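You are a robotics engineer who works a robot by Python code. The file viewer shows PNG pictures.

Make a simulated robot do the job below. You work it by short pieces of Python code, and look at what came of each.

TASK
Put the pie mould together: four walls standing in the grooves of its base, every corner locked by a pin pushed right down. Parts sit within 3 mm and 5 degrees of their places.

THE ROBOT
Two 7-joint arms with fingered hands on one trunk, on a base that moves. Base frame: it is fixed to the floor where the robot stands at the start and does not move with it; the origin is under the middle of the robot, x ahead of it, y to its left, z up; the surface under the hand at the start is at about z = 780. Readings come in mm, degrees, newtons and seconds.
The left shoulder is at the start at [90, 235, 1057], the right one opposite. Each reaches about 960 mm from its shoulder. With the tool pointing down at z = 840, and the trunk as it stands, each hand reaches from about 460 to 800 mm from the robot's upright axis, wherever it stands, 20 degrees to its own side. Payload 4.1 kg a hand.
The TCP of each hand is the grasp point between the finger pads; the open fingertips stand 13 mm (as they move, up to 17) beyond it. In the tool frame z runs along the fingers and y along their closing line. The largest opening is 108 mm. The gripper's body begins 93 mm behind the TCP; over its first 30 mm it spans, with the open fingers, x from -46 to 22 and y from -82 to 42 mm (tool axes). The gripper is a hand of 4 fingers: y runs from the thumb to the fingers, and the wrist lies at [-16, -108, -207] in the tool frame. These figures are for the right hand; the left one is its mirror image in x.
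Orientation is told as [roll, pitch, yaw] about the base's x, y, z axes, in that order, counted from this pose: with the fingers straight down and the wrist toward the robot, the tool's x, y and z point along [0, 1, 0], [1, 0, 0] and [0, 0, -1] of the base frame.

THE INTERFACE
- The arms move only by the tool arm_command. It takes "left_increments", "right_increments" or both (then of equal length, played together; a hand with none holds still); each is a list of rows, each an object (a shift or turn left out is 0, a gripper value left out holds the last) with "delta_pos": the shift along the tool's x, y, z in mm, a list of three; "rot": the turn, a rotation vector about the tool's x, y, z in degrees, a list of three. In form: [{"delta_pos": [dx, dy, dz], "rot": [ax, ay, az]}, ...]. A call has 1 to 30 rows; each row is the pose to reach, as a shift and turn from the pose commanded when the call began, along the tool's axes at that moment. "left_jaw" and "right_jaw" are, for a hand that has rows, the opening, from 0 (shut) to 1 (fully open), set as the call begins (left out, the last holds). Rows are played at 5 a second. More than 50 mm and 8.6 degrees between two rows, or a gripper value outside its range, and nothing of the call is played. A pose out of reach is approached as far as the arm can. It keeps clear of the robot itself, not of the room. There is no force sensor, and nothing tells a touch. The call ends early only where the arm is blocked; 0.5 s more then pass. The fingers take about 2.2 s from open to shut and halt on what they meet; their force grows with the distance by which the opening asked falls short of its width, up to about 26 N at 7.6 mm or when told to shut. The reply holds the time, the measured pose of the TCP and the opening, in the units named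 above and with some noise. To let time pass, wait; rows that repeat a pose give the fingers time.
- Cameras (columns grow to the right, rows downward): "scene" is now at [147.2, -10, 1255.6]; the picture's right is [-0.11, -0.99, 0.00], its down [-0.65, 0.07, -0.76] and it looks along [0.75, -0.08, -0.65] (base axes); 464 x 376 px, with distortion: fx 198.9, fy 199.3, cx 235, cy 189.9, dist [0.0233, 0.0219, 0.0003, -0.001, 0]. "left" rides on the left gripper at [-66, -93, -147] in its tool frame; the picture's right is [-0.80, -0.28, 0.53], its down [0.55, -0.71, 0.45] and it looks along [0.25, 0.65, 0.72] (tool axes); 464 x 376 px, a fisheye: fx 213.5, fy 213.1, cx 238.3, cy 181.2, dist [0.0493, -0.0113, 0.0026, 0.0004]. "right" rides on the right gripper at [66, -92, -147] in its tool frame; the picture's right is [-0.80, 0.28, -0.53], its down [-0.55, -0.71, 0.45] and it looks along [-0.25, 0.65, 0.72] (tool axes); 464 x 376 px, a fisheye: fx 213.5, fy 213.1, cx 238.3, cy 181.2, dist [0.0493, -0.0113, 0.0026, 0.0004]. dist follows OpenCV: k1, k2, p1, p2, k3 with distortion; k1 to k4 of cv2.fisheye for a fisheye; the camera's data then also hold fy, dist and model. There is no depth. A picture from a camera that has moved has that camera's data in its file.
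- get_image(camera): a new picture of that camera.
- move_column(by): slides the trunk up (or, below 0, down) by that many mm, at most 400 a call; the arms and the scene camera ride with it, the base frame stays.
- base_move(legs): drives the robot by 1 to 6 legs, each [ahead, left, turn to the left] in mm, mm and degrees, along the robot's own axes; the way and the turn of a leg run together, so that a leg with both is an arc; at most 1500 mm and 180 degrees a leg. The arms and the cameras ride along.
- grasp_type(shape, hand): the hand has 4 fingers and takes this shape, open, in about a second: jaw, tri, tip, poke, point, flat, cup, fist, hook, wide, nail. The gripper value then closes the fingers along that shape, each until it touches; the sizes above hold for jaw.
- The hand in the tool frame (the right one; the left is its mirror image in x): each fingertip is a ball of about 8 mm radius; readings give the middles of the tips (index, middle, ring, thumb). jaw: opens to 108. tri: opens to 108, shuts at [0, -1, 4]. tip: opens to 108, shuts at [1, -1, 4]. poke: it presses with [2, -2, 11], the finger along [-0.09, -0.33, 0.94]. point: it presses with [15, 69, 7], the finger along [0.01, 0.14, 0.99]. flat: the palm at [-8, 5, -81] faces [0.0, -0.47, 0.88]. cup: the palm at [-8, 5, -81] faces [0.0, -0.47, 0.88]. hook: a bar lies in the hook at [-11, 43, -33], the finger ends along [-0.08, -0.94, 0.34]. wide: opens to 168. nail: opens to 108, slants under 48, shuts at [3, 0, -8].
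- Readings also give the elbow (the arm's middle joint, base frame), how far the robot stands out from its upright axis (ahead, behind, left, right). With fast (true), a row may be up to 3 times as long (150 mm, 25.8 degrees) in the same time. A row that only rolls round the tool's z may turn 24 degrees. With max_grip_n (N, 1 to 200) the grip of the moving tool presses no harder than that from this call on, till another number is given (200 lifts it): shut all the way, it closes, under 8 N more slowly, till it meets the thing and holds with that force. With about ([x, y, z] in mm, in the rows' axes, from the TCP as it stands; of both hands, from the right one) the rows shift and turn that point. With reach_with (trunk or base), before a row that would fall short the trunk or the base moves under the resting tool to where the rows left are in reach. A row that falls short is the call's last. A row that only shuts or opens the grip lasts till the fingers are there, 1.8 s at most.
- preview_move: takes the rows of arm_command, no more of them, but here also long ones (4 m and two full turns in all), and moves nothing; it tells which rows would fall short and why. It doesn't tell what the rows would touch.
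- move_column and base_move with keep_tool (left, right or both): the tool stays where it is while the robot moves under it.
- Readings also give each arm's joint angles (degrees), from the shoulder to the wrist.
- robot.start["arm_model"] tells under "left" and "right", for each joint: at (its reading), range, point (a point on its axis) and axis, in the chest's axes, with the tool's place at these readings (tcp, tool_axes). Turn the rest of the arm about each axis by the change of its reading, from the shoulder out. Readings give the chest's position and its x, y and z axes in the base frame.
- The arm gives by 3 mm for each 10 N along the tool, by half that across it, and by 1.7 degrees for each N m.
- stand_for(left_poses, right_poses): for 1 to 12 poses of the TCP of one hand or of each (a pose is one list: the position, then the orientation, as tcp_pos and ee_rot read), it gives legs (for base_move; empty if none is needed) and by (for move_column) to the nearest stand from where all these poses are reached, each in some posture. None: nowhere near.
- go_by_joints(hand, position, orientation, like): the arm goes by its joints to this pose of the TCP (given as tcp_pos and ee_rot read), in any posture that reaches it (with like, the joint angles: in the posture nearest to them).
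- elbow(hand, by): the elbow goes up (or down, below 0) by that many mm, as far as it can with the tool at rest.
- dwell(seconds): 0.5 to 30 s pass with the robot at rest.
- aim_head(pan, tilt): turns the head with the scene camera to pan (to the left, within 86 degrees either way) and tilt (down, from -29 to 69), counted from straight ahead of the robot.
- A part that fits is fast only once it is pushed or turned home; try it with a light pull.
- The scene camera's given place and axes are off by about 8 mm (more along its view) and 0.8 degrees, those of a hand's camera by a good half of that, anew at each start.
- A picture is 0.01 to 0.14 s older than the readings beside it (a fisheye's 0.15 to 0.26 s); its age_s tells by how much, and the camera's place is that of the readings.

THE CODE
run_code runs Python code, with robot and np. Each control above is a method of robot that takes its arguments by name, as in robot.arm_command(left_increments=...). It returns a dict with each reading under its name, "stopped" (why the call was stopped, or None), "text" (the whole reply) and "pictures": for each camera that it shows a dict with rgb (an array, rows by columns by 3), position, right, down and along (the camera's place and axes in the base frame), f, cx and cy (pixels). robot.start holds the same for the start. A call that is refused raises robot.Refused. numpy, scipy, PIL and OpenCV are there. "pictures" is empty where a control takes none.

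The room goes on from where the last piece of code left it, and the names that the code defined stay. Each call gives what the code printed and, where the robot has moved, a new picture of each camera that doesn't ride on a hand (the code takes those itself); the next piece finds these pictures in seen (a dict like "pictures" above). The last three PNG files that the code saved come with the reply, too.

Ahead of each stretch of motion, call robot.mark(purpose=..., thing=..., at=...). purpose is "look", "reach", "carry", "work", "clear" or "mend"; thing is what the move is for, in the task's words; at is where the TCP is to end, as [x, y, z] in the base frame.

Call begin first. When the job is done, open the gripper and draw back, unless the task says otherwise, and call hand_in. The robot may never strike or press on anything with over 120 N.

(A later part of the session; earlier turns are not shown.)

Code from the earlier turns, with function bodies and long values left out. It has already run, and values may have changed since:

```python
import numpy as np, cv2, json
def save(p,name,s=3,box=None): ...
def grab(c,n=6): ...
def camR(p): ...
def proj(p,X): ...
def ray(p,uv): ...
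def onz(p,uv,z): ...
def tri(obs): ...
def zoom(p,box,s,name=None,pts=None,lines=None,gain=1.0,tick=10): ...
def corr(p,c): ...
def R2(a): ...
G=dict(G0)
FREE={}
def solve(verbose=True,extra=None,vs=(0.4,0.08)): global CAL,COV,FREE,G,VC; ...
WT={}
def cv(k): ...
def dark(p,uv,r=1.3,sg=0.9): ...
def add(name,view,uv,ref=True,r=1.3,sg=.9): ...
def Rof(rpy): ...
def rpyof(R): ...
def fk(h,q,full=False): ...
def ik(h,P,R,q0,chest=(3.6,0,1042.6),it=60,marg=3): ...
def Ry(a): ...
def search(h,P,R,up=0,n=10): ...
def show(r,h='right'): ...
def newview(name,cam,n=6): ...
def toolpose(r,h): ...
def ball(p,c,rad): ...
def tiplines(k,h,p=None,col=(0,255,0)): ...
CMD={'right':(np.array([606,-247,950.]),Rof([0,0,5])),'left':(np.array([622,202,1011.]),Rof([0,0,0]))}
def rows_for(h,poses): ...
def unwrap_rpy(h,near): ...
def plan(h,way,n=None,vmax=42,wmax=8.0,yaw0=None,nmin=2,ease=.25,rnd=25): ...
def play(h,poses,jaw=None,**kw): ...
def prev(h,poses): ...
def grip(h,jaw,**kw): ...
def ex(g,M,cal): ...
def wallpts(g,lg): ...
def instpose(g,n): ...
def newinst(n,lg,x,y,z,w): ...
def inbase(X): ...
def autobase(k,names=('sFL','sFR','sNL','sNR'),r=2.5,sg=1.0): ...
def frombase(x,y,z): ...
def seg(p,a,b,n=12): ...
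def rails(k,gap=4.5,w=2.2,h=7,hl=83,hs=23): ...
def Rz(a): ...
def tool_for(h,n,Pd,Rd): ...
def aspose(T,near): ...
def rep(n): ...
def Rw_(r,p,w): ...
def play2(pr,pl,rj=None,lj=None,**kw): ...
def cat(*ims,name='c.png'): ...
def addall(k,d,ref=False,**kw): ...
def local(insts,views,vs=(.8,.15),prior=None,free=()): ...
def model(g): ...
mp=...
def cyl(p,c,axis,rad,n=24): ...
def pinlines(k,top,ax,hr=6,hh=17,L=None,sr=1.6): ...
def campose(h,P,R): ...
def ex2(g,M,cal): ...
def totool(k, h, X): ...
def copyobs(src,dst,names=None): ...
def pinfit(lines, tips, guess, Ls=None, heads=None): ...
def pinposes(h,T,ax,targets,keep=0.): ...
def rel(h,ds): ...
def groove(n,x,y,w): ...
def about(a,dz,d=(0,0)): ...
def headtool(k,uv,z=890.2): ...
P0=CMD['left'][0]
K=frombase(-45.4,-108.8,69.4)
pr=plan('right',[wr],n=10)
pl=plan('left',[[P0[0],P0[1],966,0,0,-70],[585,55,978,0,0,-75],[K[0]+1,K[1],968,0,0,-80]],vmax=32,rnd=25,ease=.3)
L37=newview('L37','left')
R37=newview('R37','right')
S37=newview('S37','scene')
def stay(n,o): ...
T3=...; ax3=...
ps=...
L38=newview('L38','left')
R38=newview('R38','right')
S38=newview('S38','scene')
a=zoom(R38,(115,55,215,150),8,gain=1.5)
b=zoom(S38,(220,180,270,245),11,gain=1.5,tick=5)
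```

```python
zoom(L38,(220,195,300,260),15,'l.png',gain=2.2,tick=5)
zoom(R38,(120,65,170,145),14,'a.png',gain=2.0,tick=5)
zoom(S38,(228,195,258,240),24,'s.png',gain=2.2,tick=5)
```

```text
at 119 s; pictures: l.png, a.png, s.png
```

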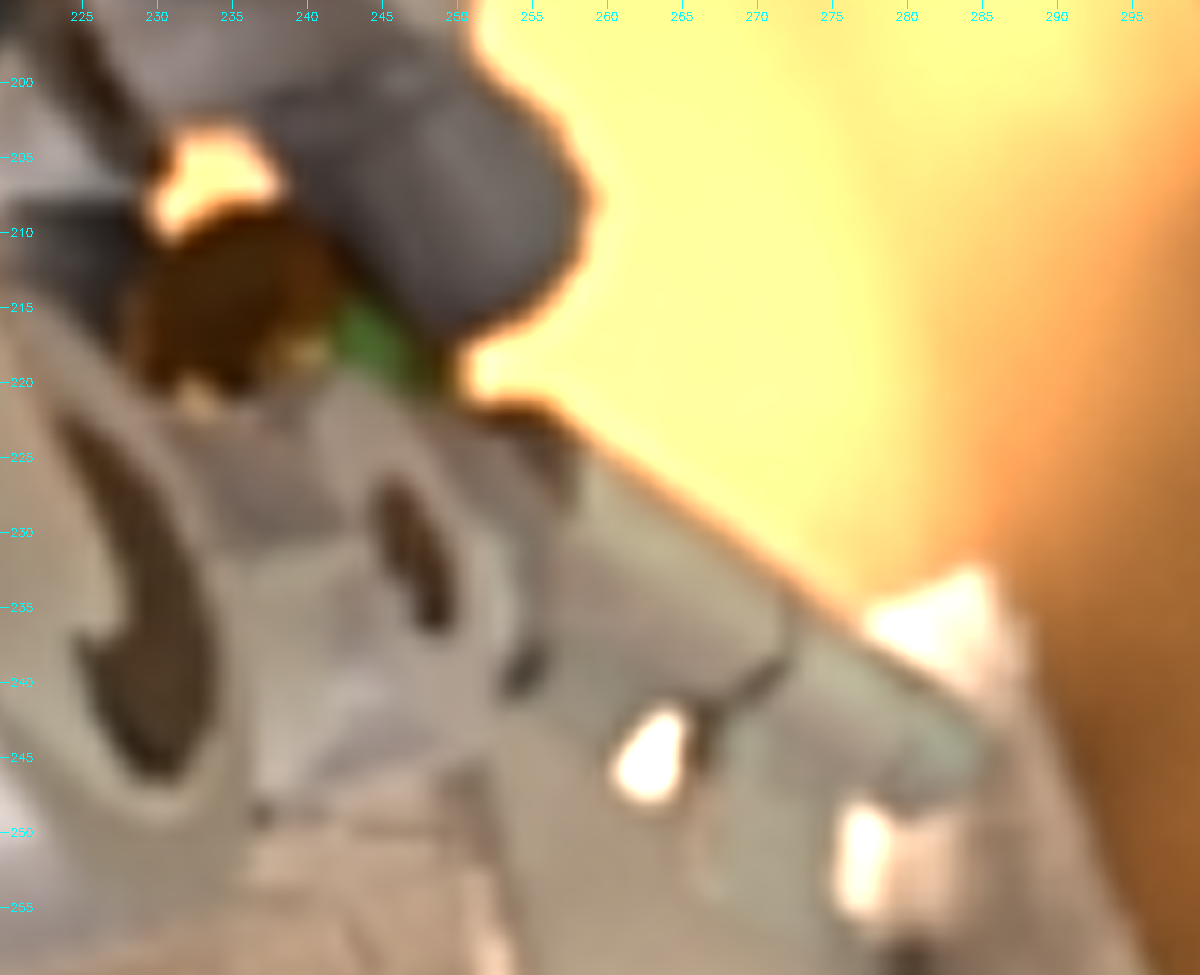

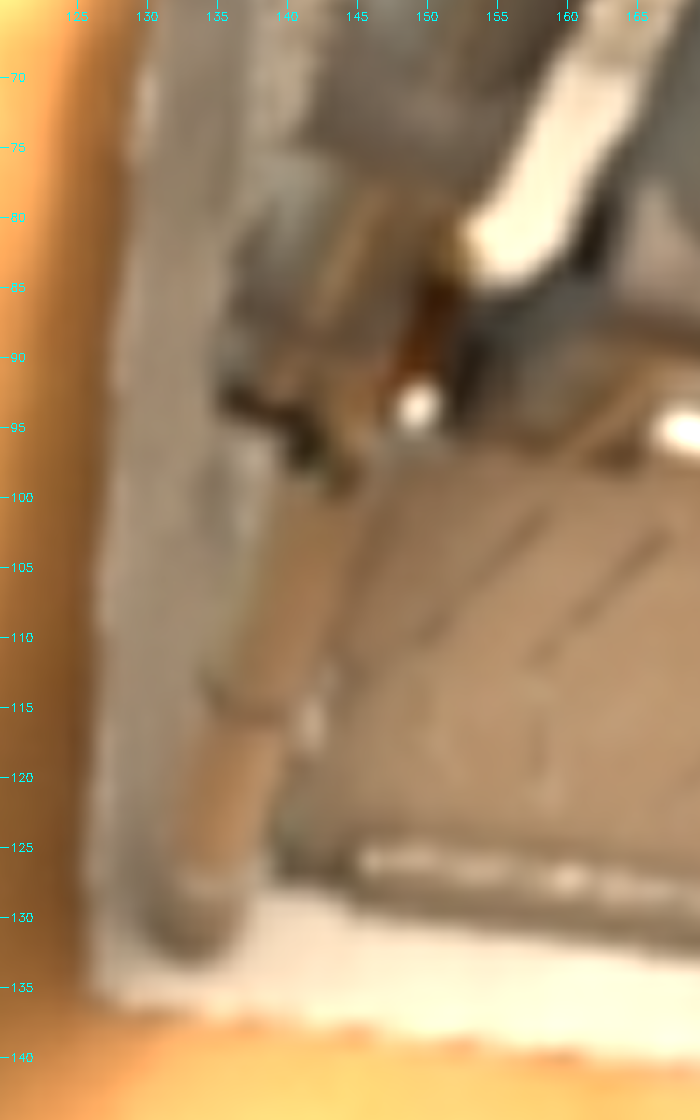

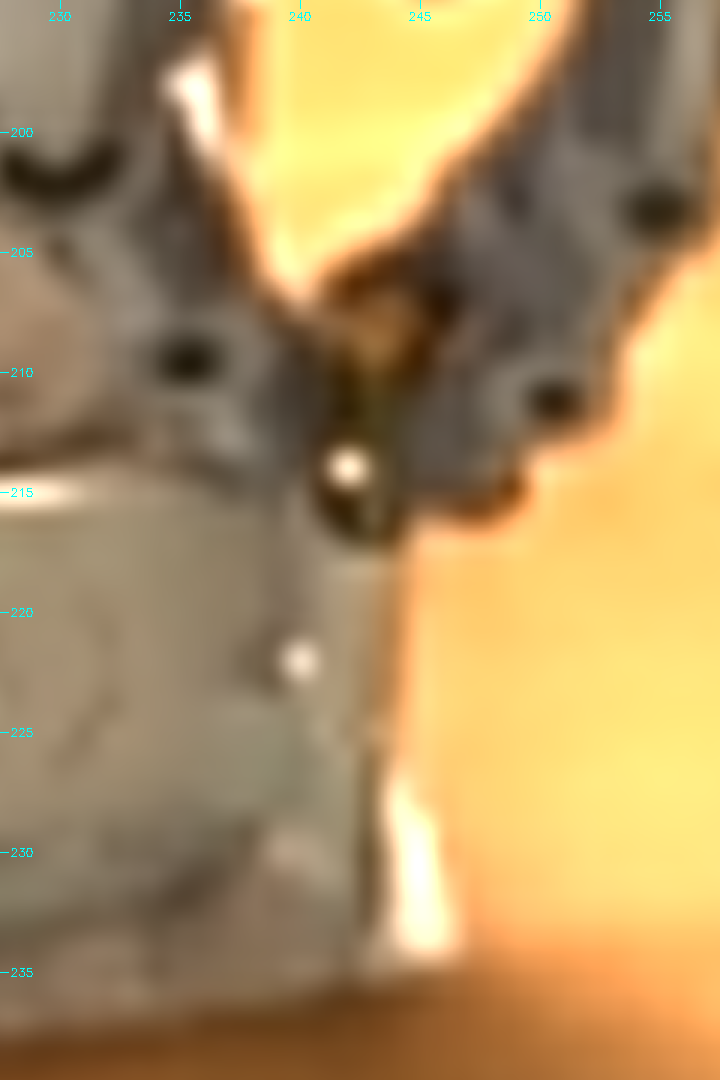

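```python
addall('L38',{'pNR':(285,232.2),'q3':(234.8,215)})
addall('R38',{'pNR':(125.4,136.3),'pFR':(191,143.3),'h3':(206,67.8),'h4':(210,79.5),'q3':(149,81)});WT['q3']=.7
addall('S38',{'pNR':(246.7,234.4),'q3':(243.2,207.2)})
local([],['L38','R38','S38'],vs=(1.2,.15),free=['q3'])
print('in tool',totool('L38','left',FREE['q3'])[0])
for z in(892,898,904): print(z,inbase(onz(cv('L38'),(234.8,215),z)),inbase(onz(cv('S38'),(243.2,207.2),z)))
print('FR top hole',inbase(onz(cv('R38'),(200.8,109.4),868.4)))
```

```text
L38 [ 0.2   0.12 -0.27 -0.01  0.03 -0.01] {}
R38 [-0.2   0.52  0.12 -0.02 -0.01 -0.03] {}
S38 [ 0.05  0.33 -0.   -0.04  0.01  0.  ] {}
q3 [501.91 -73.81 898.53] base [ -45.84 -104.95   99.51] sd [0.75 0.8  0.95]
in tool [ -1.34   4.59 -13.08]
892 [ -42.87 -109.21   92.98] [ -37.89 -106.75   92.98]
898 [ -45.78 -105.25   98.98] [ -43.58 -105.21   98.98]
904 [ -48.7  -101.29  104.98] [ -49.27 -103.66  104.98]
FR top hole [  44.56 -103.71   69.38]
at 119 s; pictures: none, as the robot has not moved
```

```python
robot.mark(purpose='mend',thing='third pin',at=[502,-70,915])
r=play('left',rel('left',[(0,0,0),(0,0,0),(0,0,4),(0,0,14),(0,0,25),(0,0,30)]),0.16)
L39=newview('L39','left');R39=newview('R39','right');S39=newview('S39','scene')
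zoom(L39,(200,195,320,290),9,'l.png',gain=1.6)
a=zoom(R39,(115,55,215,150),8,gain=1.5);b=zoom(S39,(220,180,270,245),11,gain=1.5,tick=5);cat(a,b)
```

```text
t 121.0 stopped None | left [500.9, -69.6, 916.8] [-1.2, -0.7, -79.9] w 17.1 tips [[-10.3, 16.2, 4.2], [9.0, 15.9, 5.2], [27.4, -7.0, -60.2], [0.1, -17.3, 3.4]] q [65.8, 30.2, -42.9, 123.7, 76.1, -83.1, 16.7] elb [443.8, 339.8, 951.9] chest [5.1, -2.5, 1047.5]
   err [-0.8  0.2  1.3] [0.07 0.39 0.09]
at 121 s; pictures: scene, l.png, c.png
```

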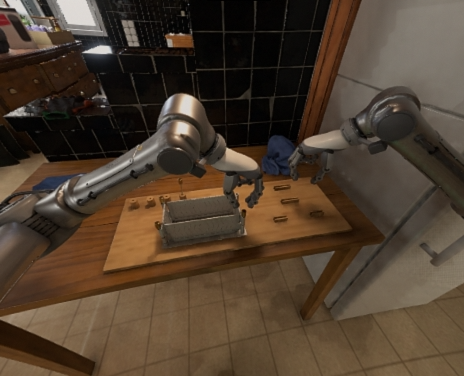

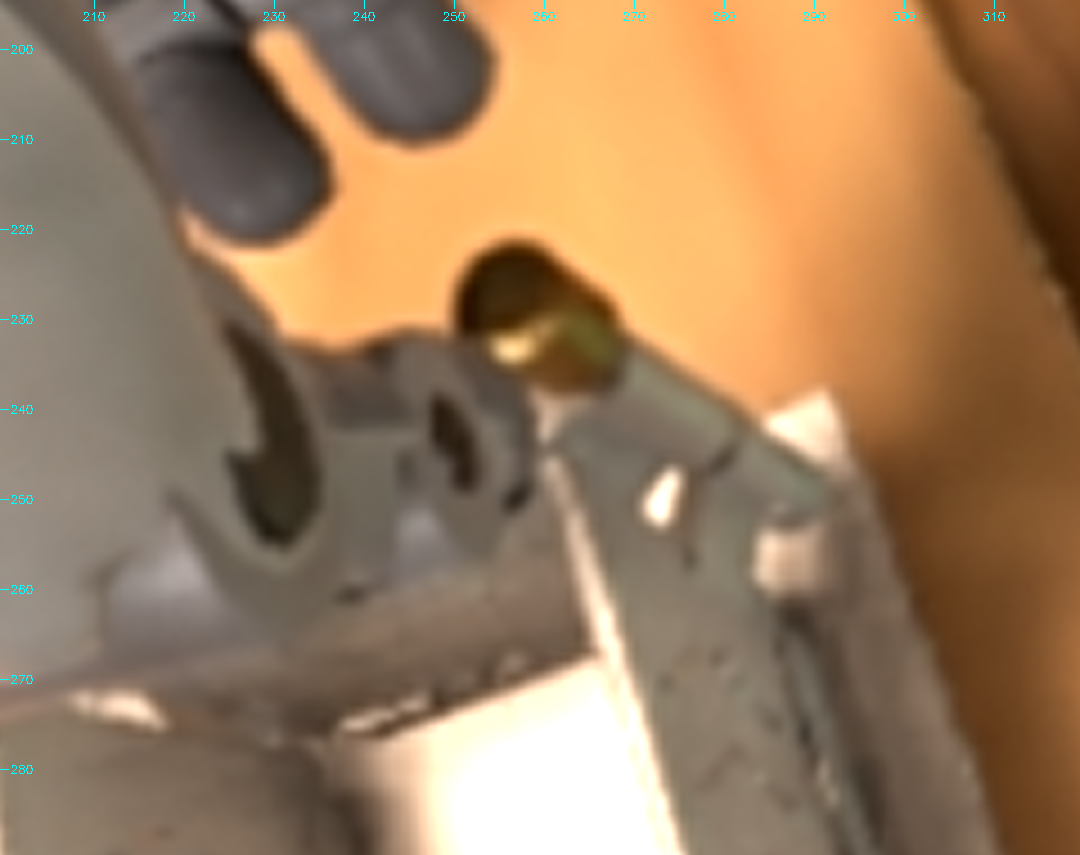

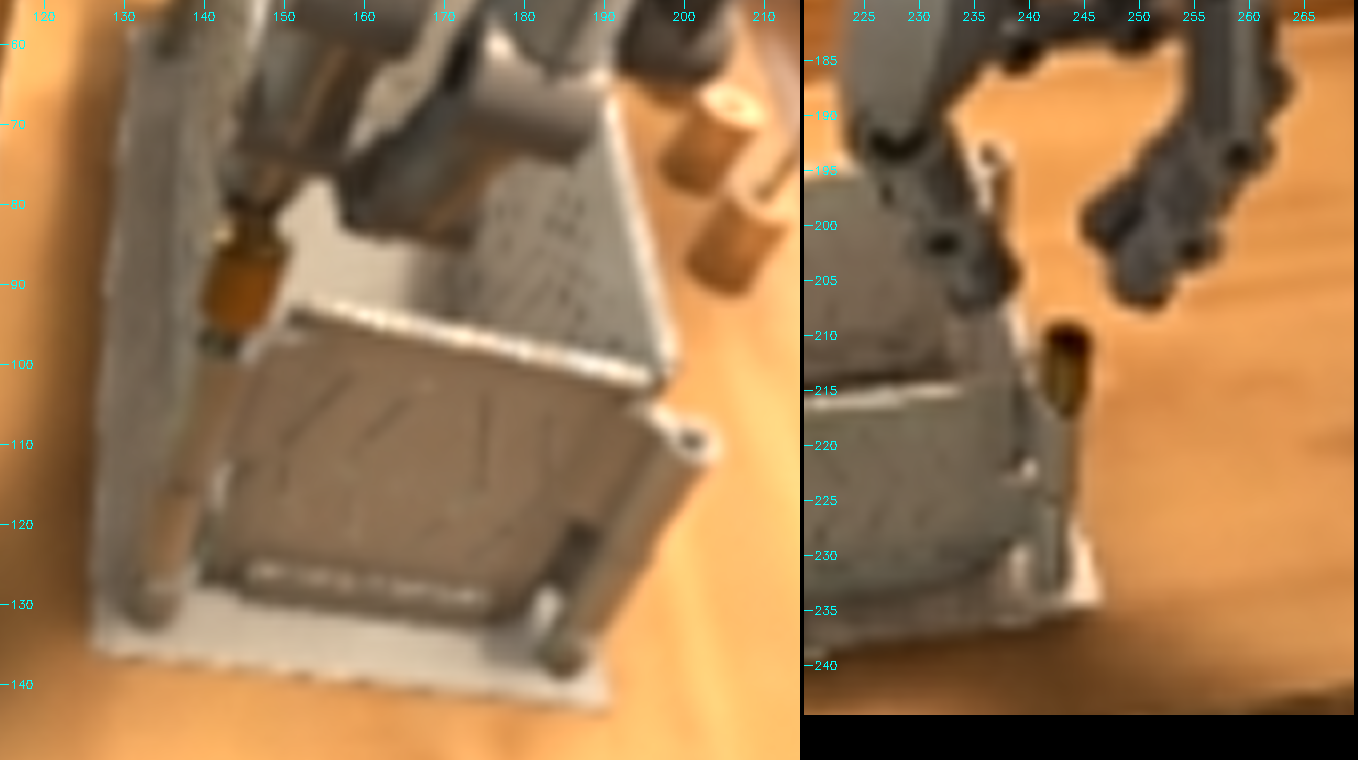

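```python
addall('L39',{'pNR':(291.7,237.4),'q3b':(256.2,227.6)})
addall('R39',{'pNR':(125.4,136.3),'pFR':(191,143.3),'h3':(206,67.8),'h4':(210,79.5),'q3b':(146.2,83.8)});WT['q3b']=.6
addall('S39',{'pNR':(246.7,234.4),'q3b':(243.5,210.4)})
local([],['L39','R39','S39'],vs=(1.2,.15),free=['q3b'])
dn=np.array([0,0,-1.])
a=zoom(L39,(240,212,285,255),14,gain=1.8,tick=5,lines=pinlines('L39',FREE['q3b'],dn,hh=16));b=zoom(R39,(130,72,160,110),16,gain=1.8,tick=5,lines=pinlines('R39',FREE['q3b'],dn,hh=16));c_=zoom(S39,(235,203,252,225),26,gain=1.8,tick=5,lines=pinlines('S39',FREE['q3b'],dn,hh=16));cat(a,b,c_)
```

```text
L39 [ 0.41  0.89 -0.47 -0.07  0.05  0.  ] {}
R39 [-0.31  0.52  0.05 -0.   -0.01 -0.03] {}
S39 [-0.19 -0.02 -0.01  0.   -0.02 -0.  ] {}
q3b [499.7  -73.07 892.36] base [ -47.97 -104.01   93.34] sd [0.7  0.77 0.94]
at 121 s; pictures: c.png
```

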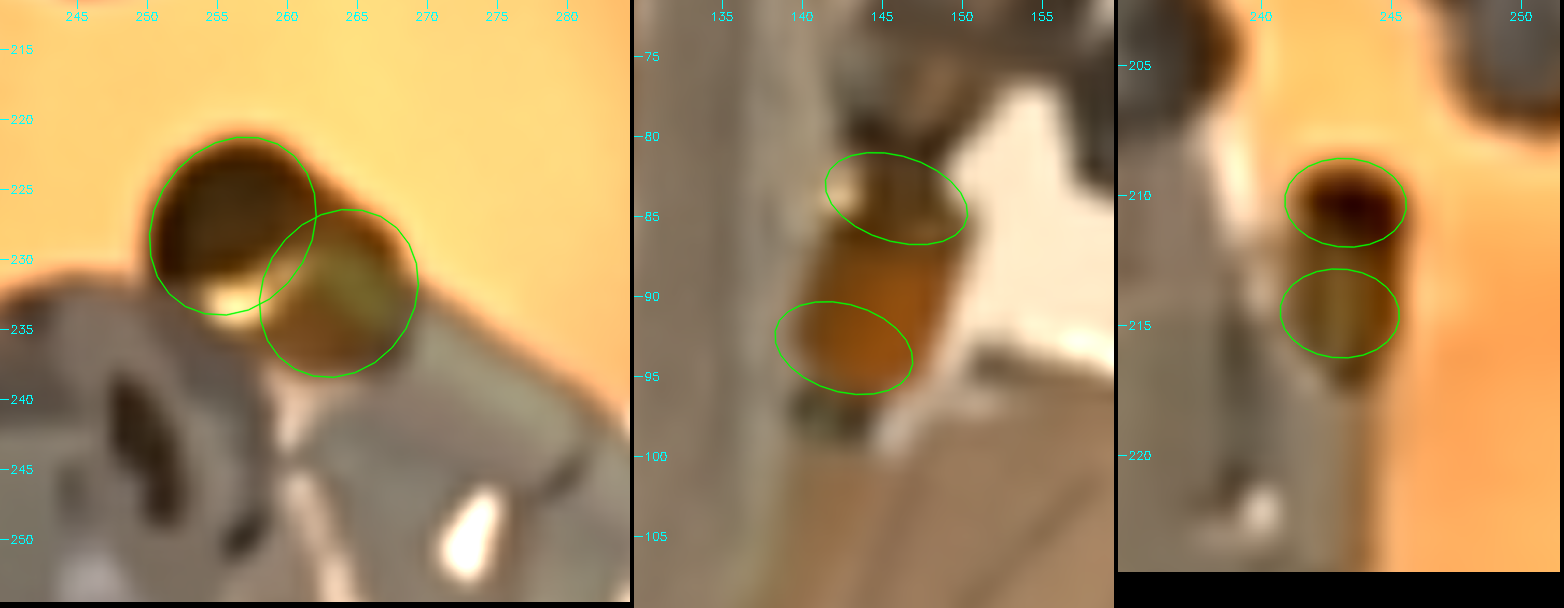

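```python
robot.mark(purpose='reach',thing='fourth pin',at=[652,102,886])
P0=CMD['left'][0]
ps=plan('left',[[560,-5,926,0,0,-86],[651.6,101.3,922,0,0,-95],[651.6,101.3,886,0,0,-95]],vmax=36,rnd=18);print(len(ps))
r=play('left',ps,0.29)
L40=newview('L40','left');R40=newview('R40','right');S40=newview('S40','scene');M=model(G)
zoom(L40,(200,80,464,300),4.8,'l.png',gain=1.2,tick=10,lines=pinlines('L40',FREE['p4'],M['h4']-FREE['p4'],hh=16),pts=mp('L40','SR','F2','N2'))
a=zoom(R40,(115,15,235,150),7,gain=1.4);b=zoom(S40,(150,180,260,250),7,gain=1.5);cat(a,b)
```

```text
10
t 123.4 stopped None | left [653.2, 102.7, 886.2] [0.1, 0.0, -95.0] w 29.5 tips [[-10.0, 23.1, 5.6], [9.7, 23.8, 3.5], [27.4, -7.0, -60.2], [0.7, -24.4, 2.5]] q [63.5, 40.4, -34.0, 93.8, 96.7, -88.9, -35.1] elb [422.2, 405.5, 967.2] chest [4.0, -0.7, 1047.3]
   err [1.6 1.4 0.2] [-0.01 -0.1   0.  ]
at 123 s; pictures: scene, l.png, c.png
```

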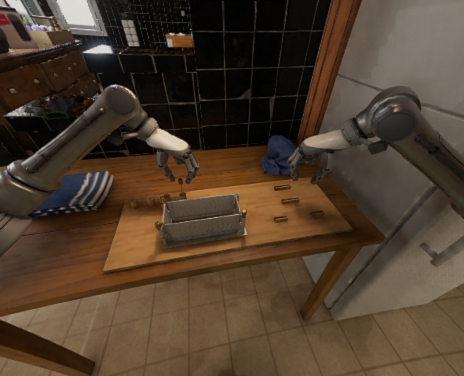

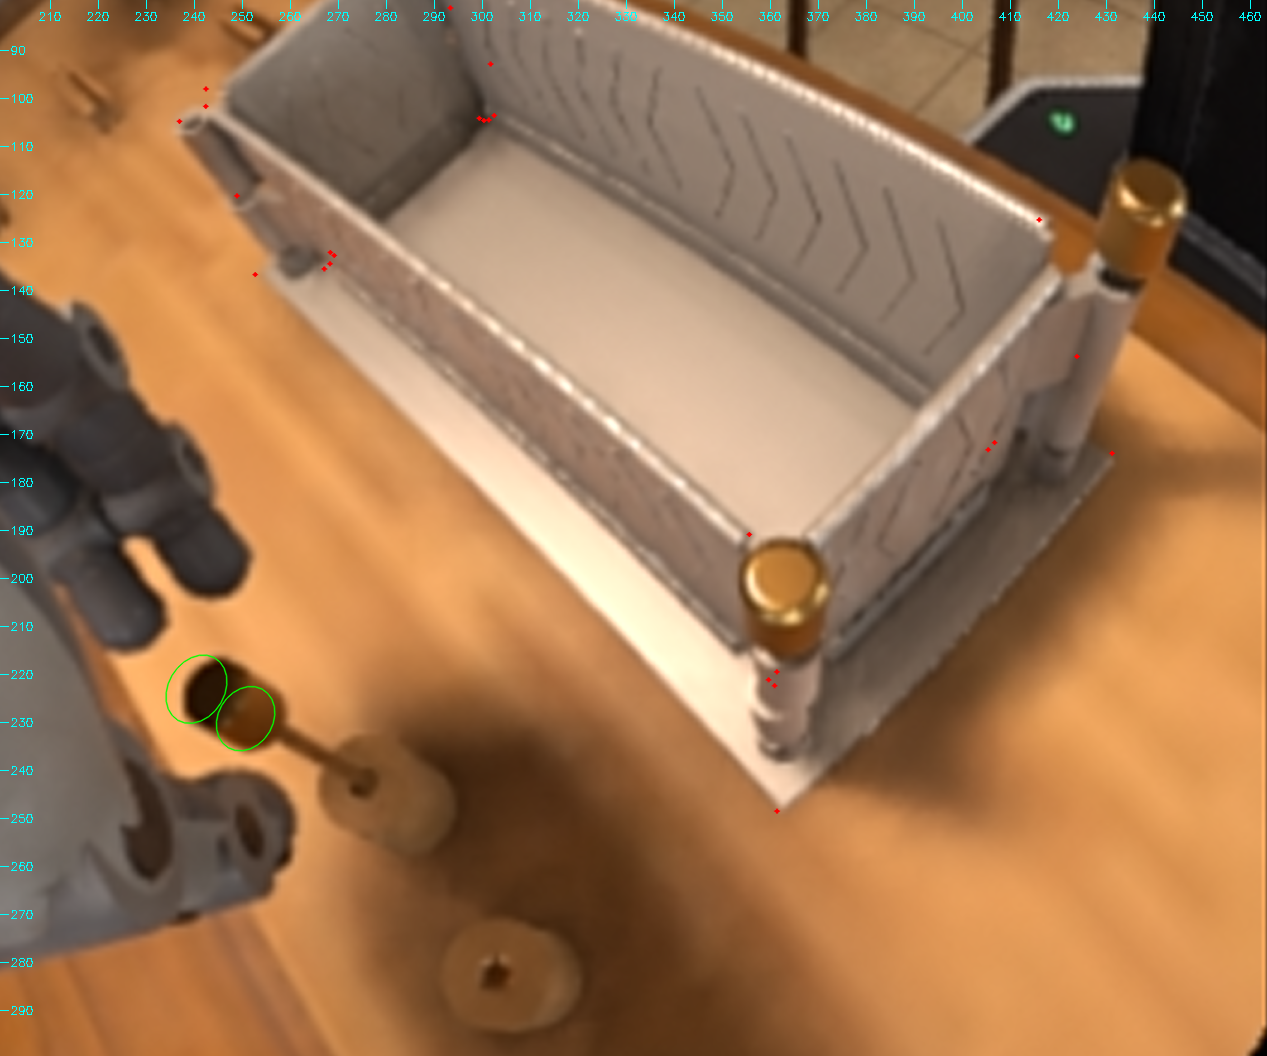

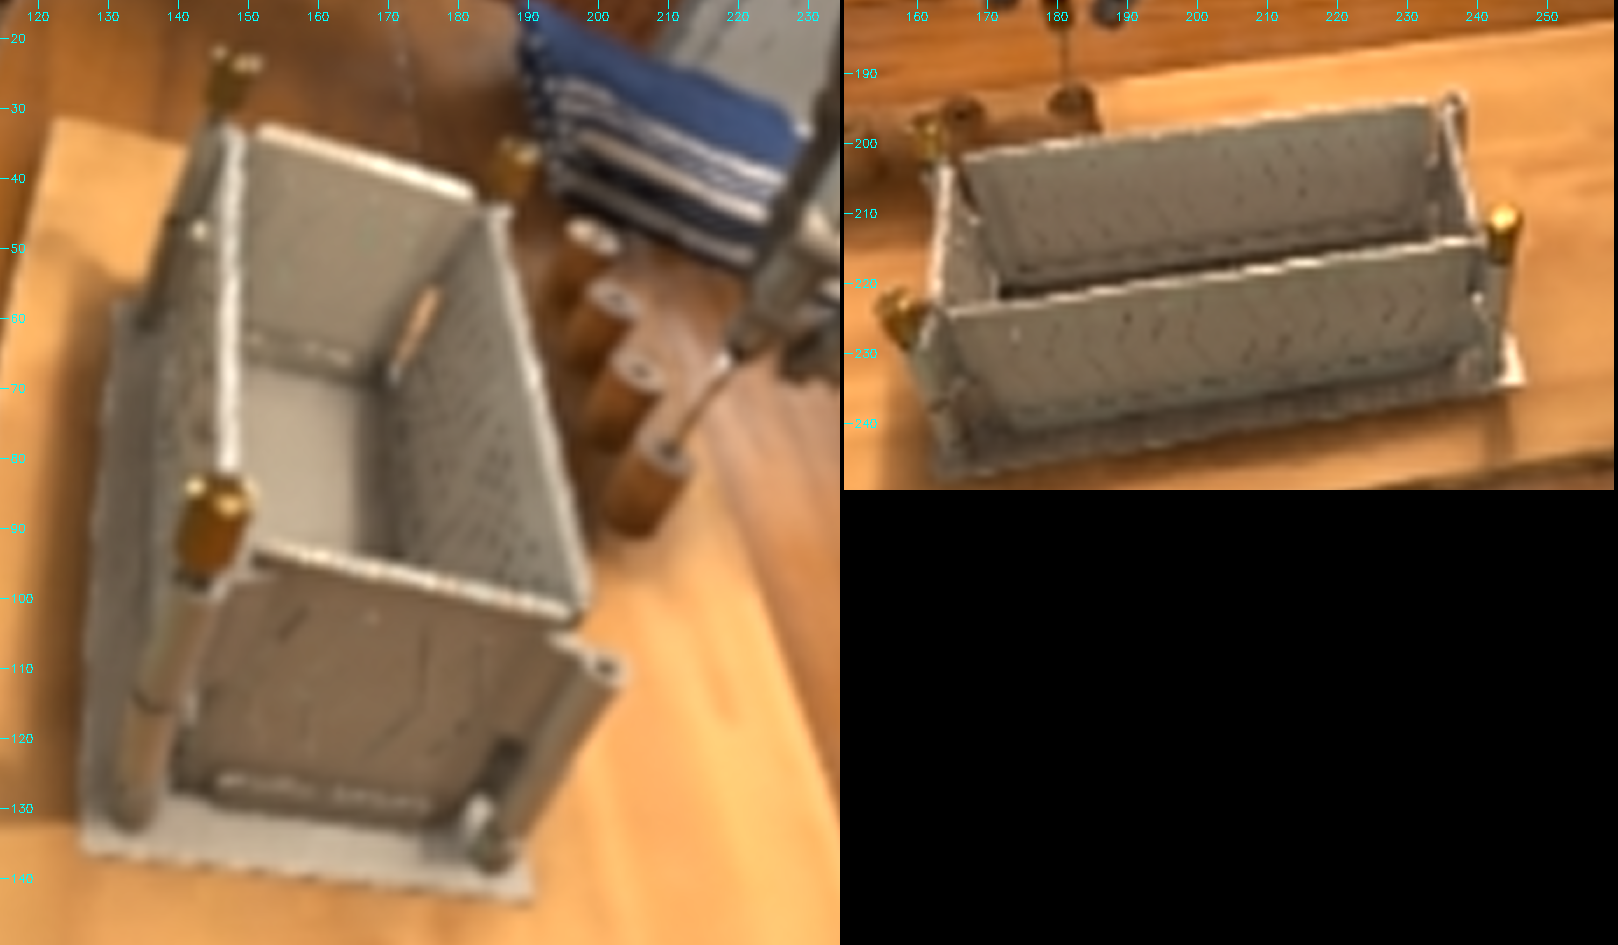

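```python
addall('L40',{'pFL':(362.4,248),'pNL':(431.8,175.4),'h3':(302.8,282.4),'h4':(275.2,242.6),'q1':(362.7,199.6),'q2':(439.2,118.4),'k4':(239.7,105.1),'pFR':(254.8,137.2)})
addall('R40',{'pNR':(125.4,136.3),'pFR':(191,143.3),'h3':(206,67.4),'h4':(210,78.6),'k4':(201,109.8)});WT['k4']=.35
addall('S40',{'pNR':(246.8,234.6),'k4':(236.6,193.8)})
local([],['L40','R40','S40'],vs=(1.2,.15),free=['k4'])
d=headtool('L40',(244,224.2));print('head in tool',d)
P0,R0_=CMD['left']
T=(P0+R0_@np.array([d[0]*.9,d[1]*.9,0]),R0_)
r=play('left',[T]*7,0.0,max_grip_n=16)
P0=CMD['left'][0];K=FREE['k4']
robot.mark(purpose='carry',thing='fourth pin',at=[592,-65,888])
pl=plan('left',[[P0[0],P0[1],955,0,0,-95],[K[0]+14,K[1]+45,972,0,0,-95],[K[0],K[1],968,0,0,-95]],vmax=30,rnd=22,ease=.3);print(len(pl),[p[0].round() for p in pl[:7]])
r=prev('left',pl+[(pl[-1][0]-[0,0,82],pl[-1][1])])
if r['text'].startswith('every row'):
    r=play('left',pl)
    L41=newview('L41','left');R41=newview('R41','right');S41=newview('S41','scene')
    zoom(L41,(215,180,385,310),7,'l.png',gain=1.3,pts=mp('L41','SR','F2','N2'))
    zoom(R41,(170,45,250,150),11,'a.png',gain=1.4,tick=5)
    zoom(S41,(220,155,260,215),17,'s.png',gain=1.5,tick=5)
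```

```text
L40 [-2.35 -0.8  -1.18 -0.11 -0.07 -0.2 ] {'pFL': [0.2, 0.8], 'q1': [0.7, 0.3], 'q2': [-2.8, -1.1]}
R40 [-0.26  0.54  0.56 -0.11 -0.02 -0.01] {}
S40 [ 0.19 -0.24 -0.04  0.04  0.03  0.  ] {}
k4 [591.43 -67.19 869.23] base [  43.92 -106.39   70.2 ] sd [0.52 0.77 0.6 ]
head in tool [-2.76 -0.43 -1.6 ]
t 125.3 stopped None | left [650.8, 102.4, 885.3] [0.1, 0.1, -94.9] w 5.1 tips [[-8.7, 6.6, 4.0], [8.9, 7.8, 4.0], [26.8, -7.0, -65.9], [-1.5, -12.5, 2.8]] q [63.2, 40.7, -33.9, 94.5, 96.7, -88.8, -34.7] elb [422.8, 407.0, 965.7] chest [4.0, -0.7, 1047.3]
   err [ 1.6  0.5 -0.7] [ 0.09 -0.11  0.1 ]
12 [array([649., 102., 890.]), array([649., 102., 902.]), array([649., 102., 923.]), array([648.,  98., 948.]), array([641.,  78., 958.]), array([631.,  50., 962.]), array([621.,  22., 966.])]
every row is in reach
left fingertips at the last pose, as now bent (base frame): [[582.0, -72.0, 882.0], [601.0, -76.0, 882.0], [619.0, -62.0, 952.0], [592.0, -56.0, 883.0]]
t 128.2 stopped None | left [592.5, -69.3, 968.8] [0.1, 0.1, -94.9] w 3.9 tips [[-10.9, 4.9, 4.0], [8.9, 7.8, 4.0], [27.7, -3.8, -71.3], [-1.8, -10.5, 3.1]] q [76.0, 27.8, -38.5, 98.6, 92.6, -86.6, -13.3] elb [465.2, 304.4, 1011.2] chest [4.7, -1.1, 1045.7]
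   err [ 1.1 -2.1  0.8] [ 0.09 -0.11  0.1 ]
at 128 s; pictures: scene, l.png, a.png, s.png
```

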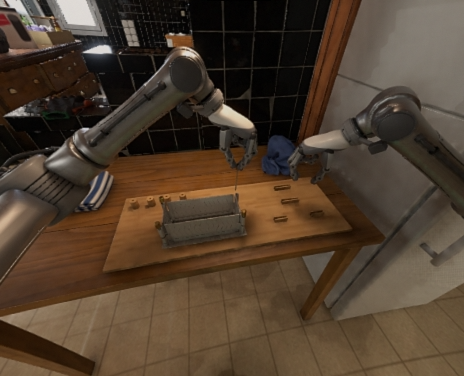

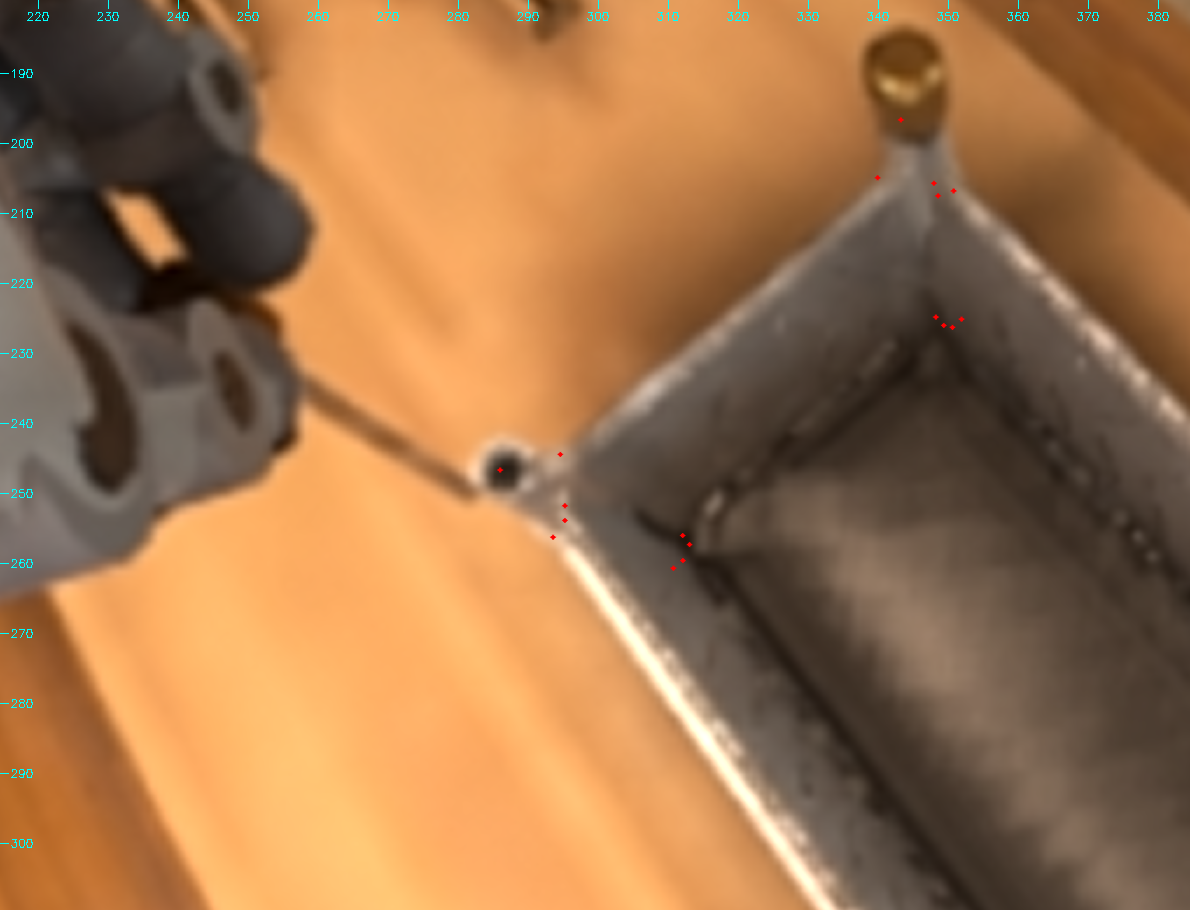

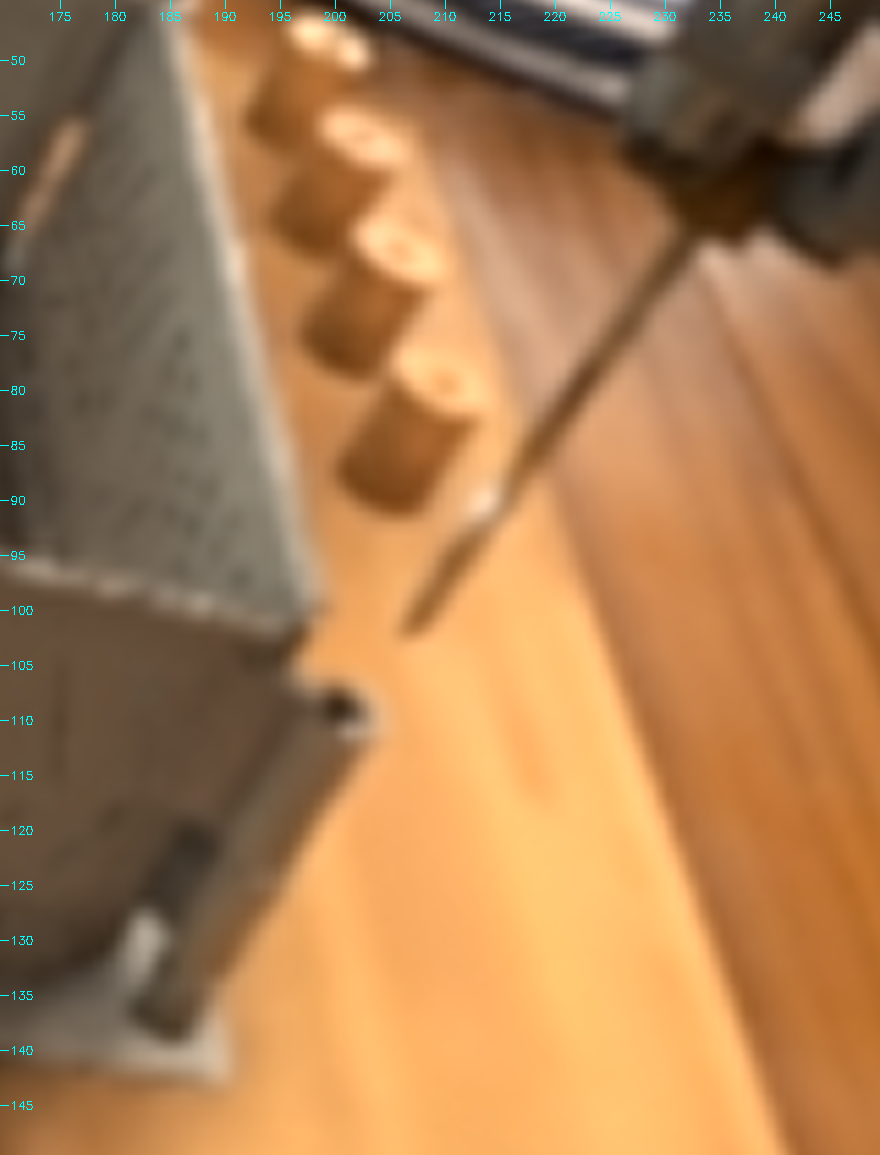

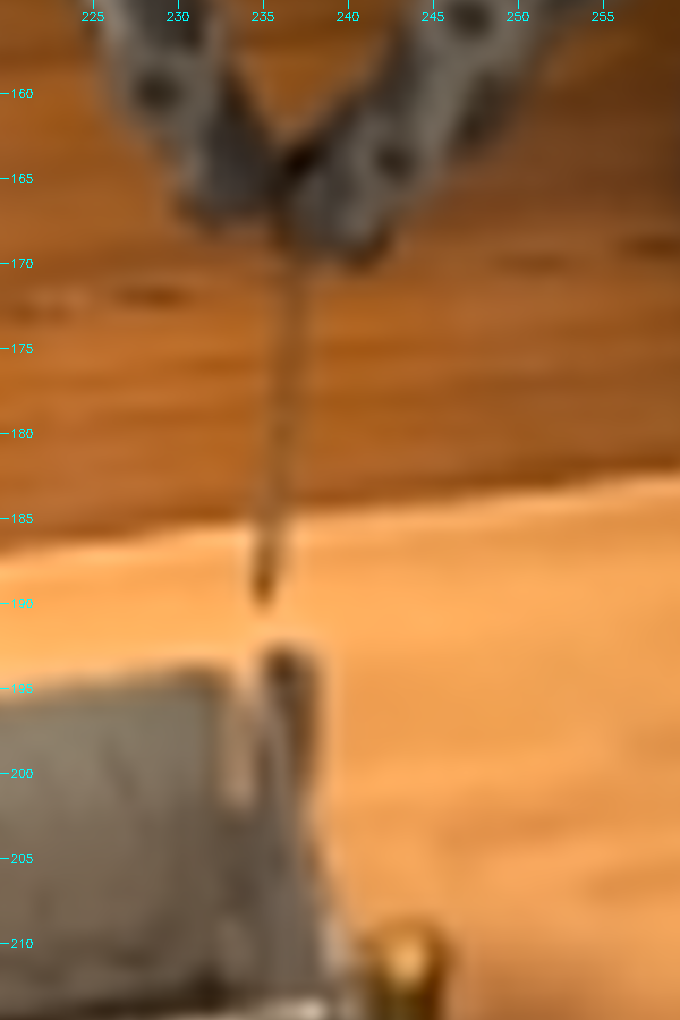

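```python
addall('L41',{'k4':(286.8,246.7),'q3b':(343.6,188.6)});WT['q3b']=.6
addall('R41',{'pNR':(125.4,136.3),'pFR':(190.8,143.3),'h3':(206,67.4),'h4':(210.2,79.3),'h2':(202.7,57),'k4':(200.8,109.4)})
addall('S41',{'pNR':(246.8,234.6),'k4':(236.6,193.8),'q3b':(243.5,210.4)})
local([],['L41','R41','S41'],vs=(1.2,.15),free=['k4'])
T4,ax4=pinfit({'L41':[(259,235.1),(268,241),(276,246.3),(281,249.6)],'R41':[(231.7,66.8),(225,76.2),(218.5,85.3),(211.5,95.2),(207.7,100.6)],'S41':[(236.7,172),(236.1,179),(235.4,186),(235.1,189)]},
  {'R41':((206.3,102.6),.5),'S41':((235,190.4),.5),'L41':((282.8,250.8),.6)},FREE['k4']+[0,0,10],heads={'R41':((233.8,63.7),1.)},Ls=76.5)
print('in tool: tip',totool('L41','left',T4)[0])
```

```text
L41 [ 0.73  0.56 -0.75 -0.04  0.06  0.02] {}
R41 [-0.43  0.18  0.52 -0.07 -0.03 -0.03] {}
S41 [-0.16 -0.13 -0.02  0.02 -0.02  0.01] {}
k4 [590.57 -66.87 869.64] base [  43.09 -105.99   70.61] sd [0.61 0.61 0.8 ]
res [-0.7 -0.6 -0.2  0.1 -0.1 -0.6 -0.6 -0.5 -0.3  1.4  0.6  0.1 -0.2 -0.3  0.2 -0.1 -0.9 -0.9 -0.7 -0.6  1.1  0.4]
tip [594.73 -62.01 881.12] base [  47.67 -101.52   82.1 ] sd [0.23 0.34 0.67] lean of top (base x,y deg) [-1.33 -4.6 ] [0.33 0.5 ] shaft 76.7 0.5
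in tool: tip [ 2.01 -5.97 87.49]
at 128 s; pictures: none, as the robot has not moved
```

```python
robot.mark(purpose='work',thing='fourth pin',at=[592,-65,889])
tg=[(43.3,-106,75),(43.3,-106,70),(43.4,-105.9,64),(43.9,-105.4,56),(44.6,-104.9,47),(45,-104.7,39),(45,-104.6,30),(44.9,-104.6,22),(44.9,-104.6,14),(44.9,-104.6,7),(44.9,-104.6,2),(44.9,-104.6,-1)]
ps=pinposes('left',T4,ax4,[(45.5,-103.7,80.5)],keep=.5)+pinposes('left',T4,ax4,[(43.5,-105.8,78)]+tg)
r=play('left',ps)
L42=newview('L42','left');R42=newview('R42','right');S42=newview('S42','scene')
zoom(L42,(215,180,385,300),7,'l.png',gain=1.6)
a=zoom(R42,(130,60,240,150),8,gain=1.5);b=zoom(S42,(220,165,260,225),12,gain=1.5,tick=5);cat(a,b)
```

```text
t 131.5 stopped None | left [590.5, -62.6, 886.5] [-0.6, -4.8, -94.8] w 3.9 tips [[-10.9, 4.9, 4.0], [8.9, 7.8, 4.0], [27.7, -3.8, -71.3], [-0.9, -11.8, 3.3]] q [65.5, 27.9, -39.9, 101.9, 88.2, -79.8, -17.8] elb [444.5, 323.9, 945.5] chest [4.2, -0.9, 1045.8]
   err [0.2 0.8 1.4] [-0.03  0.1   0.17]
at 131 s; pictures: scene, l.png, c.png
```

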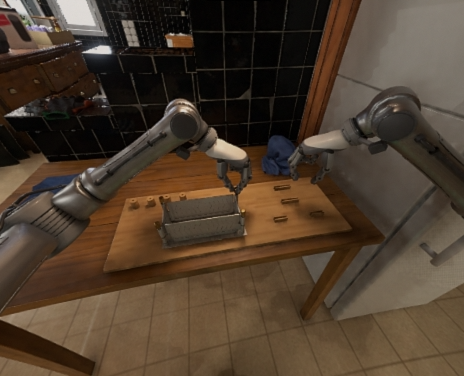

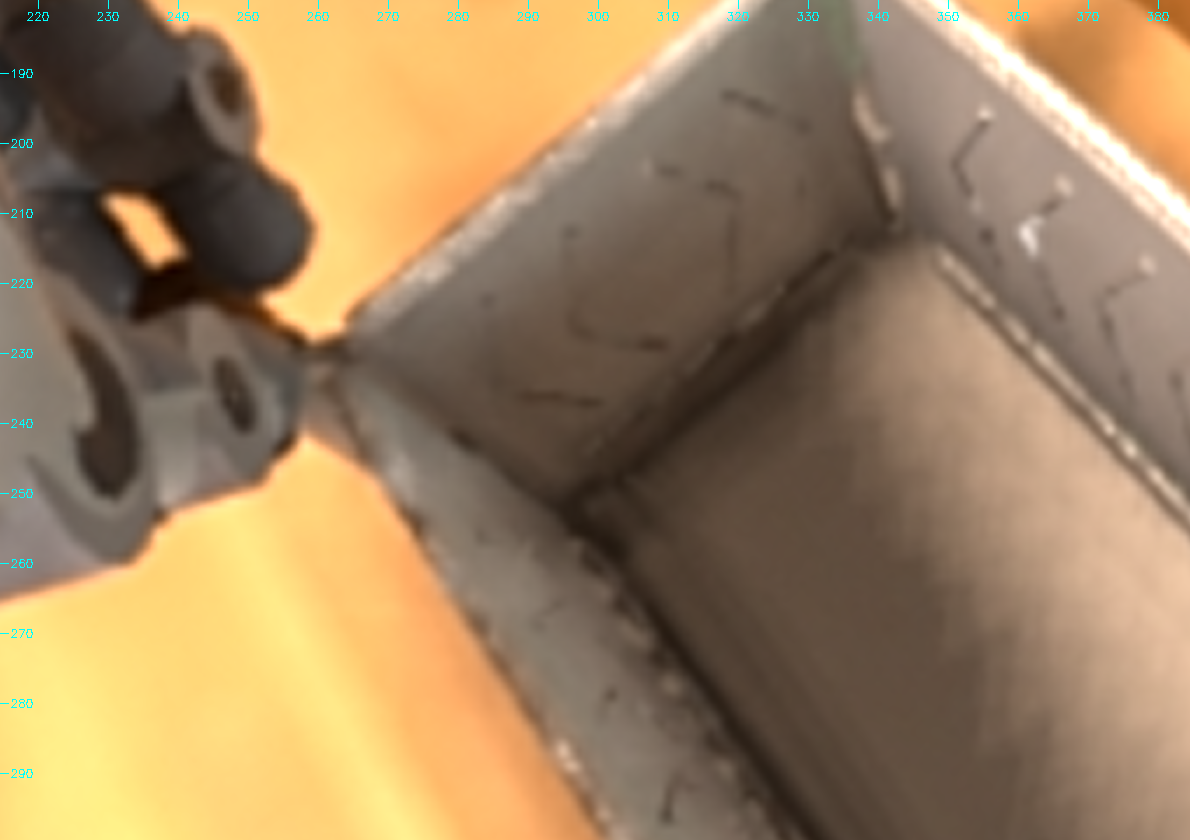

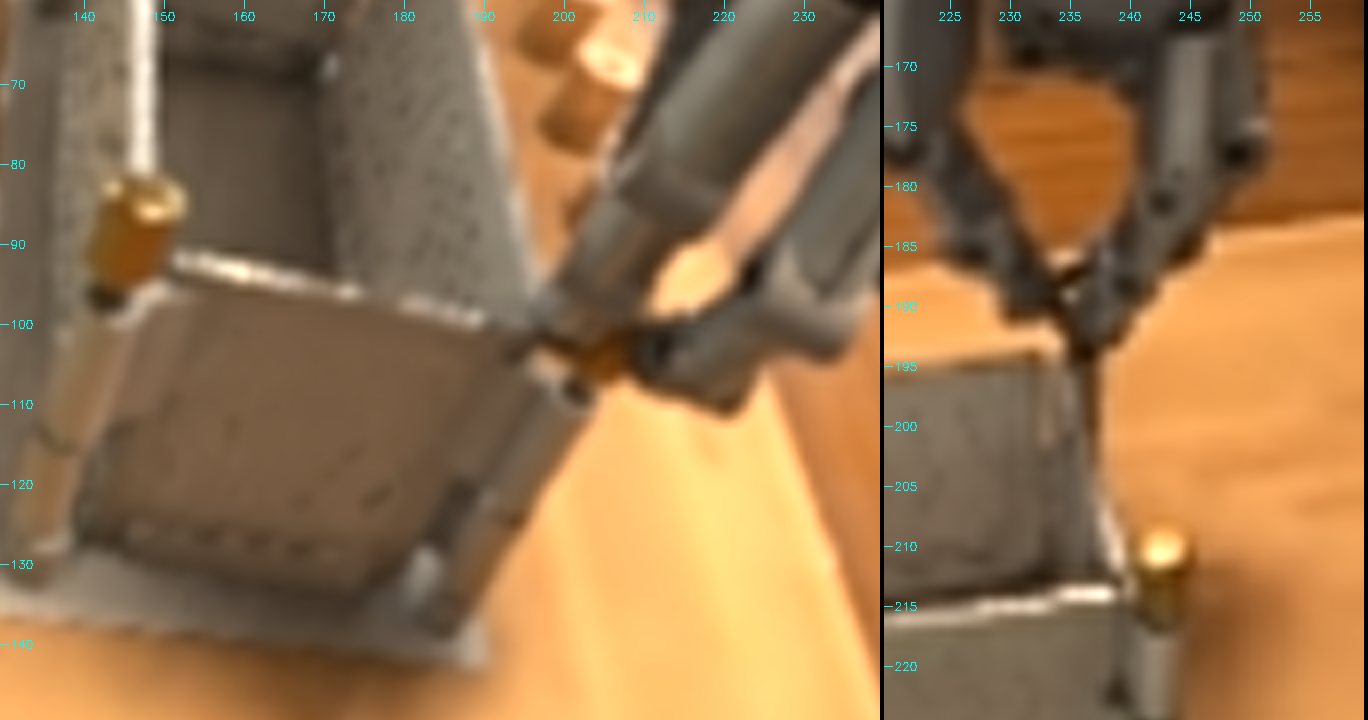

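```python
robot.mark(purpose='clear',thing='fourth pin',at=[640,120,985])
r=play('left',rel('left',[(0,0,1),(0,0,1.5),(0,0,5)]),0.4)
P0=CMD['left'][0]
ps=plan('left',[[P0[0],P0[1],935,0,-3,-95],[640,120,985,0,0,-85]],vmax=36,rnd=20)
r=play('left',ps,1.0)
L43=newview('L43','left',10);R43=newview('R43','right',10);S43=newview('S43','scene',10)
zoom(L43,(230,90,440,290),6,'l.png',gain=1.2)
zoom(R43,(110,10,230,150),8,'a.png',gain=1.4)
zoom(S43,(148,178,258,255),11,'s.png',gain=1.5)
```

```text
t 132.6 stopped None | left [590.3, -62.6, 891.6] [-0.7, -4.8, -94.8] w 26.7 tips [[-9.8, 19.0, 4.1], [10.6, 19.6, 3.2], [27.3, -6.5, -64.3], [1.3, -22.3, 1.9]] q [65.7, 28.1, -39.7, 102.2, 88.4, -80.1, -17.4] elb [445.4, 326.5, 946.7] chest [4.7, -1.0, 1045.6]
   err [-0.   0.8  1.5] [-0.02  0.2   0.16]
t 135.0 stopped None | left [639.0, 121.0, 985.3] [0.2, 0.2, -84.9] w 106.6 tips [[-10.2, 60.9, 3.3], [9.1, 62.1, 5.3], [26.7, -8.1, -59.5], [7.4, -61.5, 2.5]] q [68.8, 45.5, -29.1, 98.7, 99.0, -91.6, -19.9] elb [421.1, 427.4, 1013.5] chest [4.6, 0.3, 1046.0]
   err [-1.   1.   0.3] [ 0.22 -0.18  0.1 ]
at 135 s; pictures: scene, l.png, a.png, s.png
```

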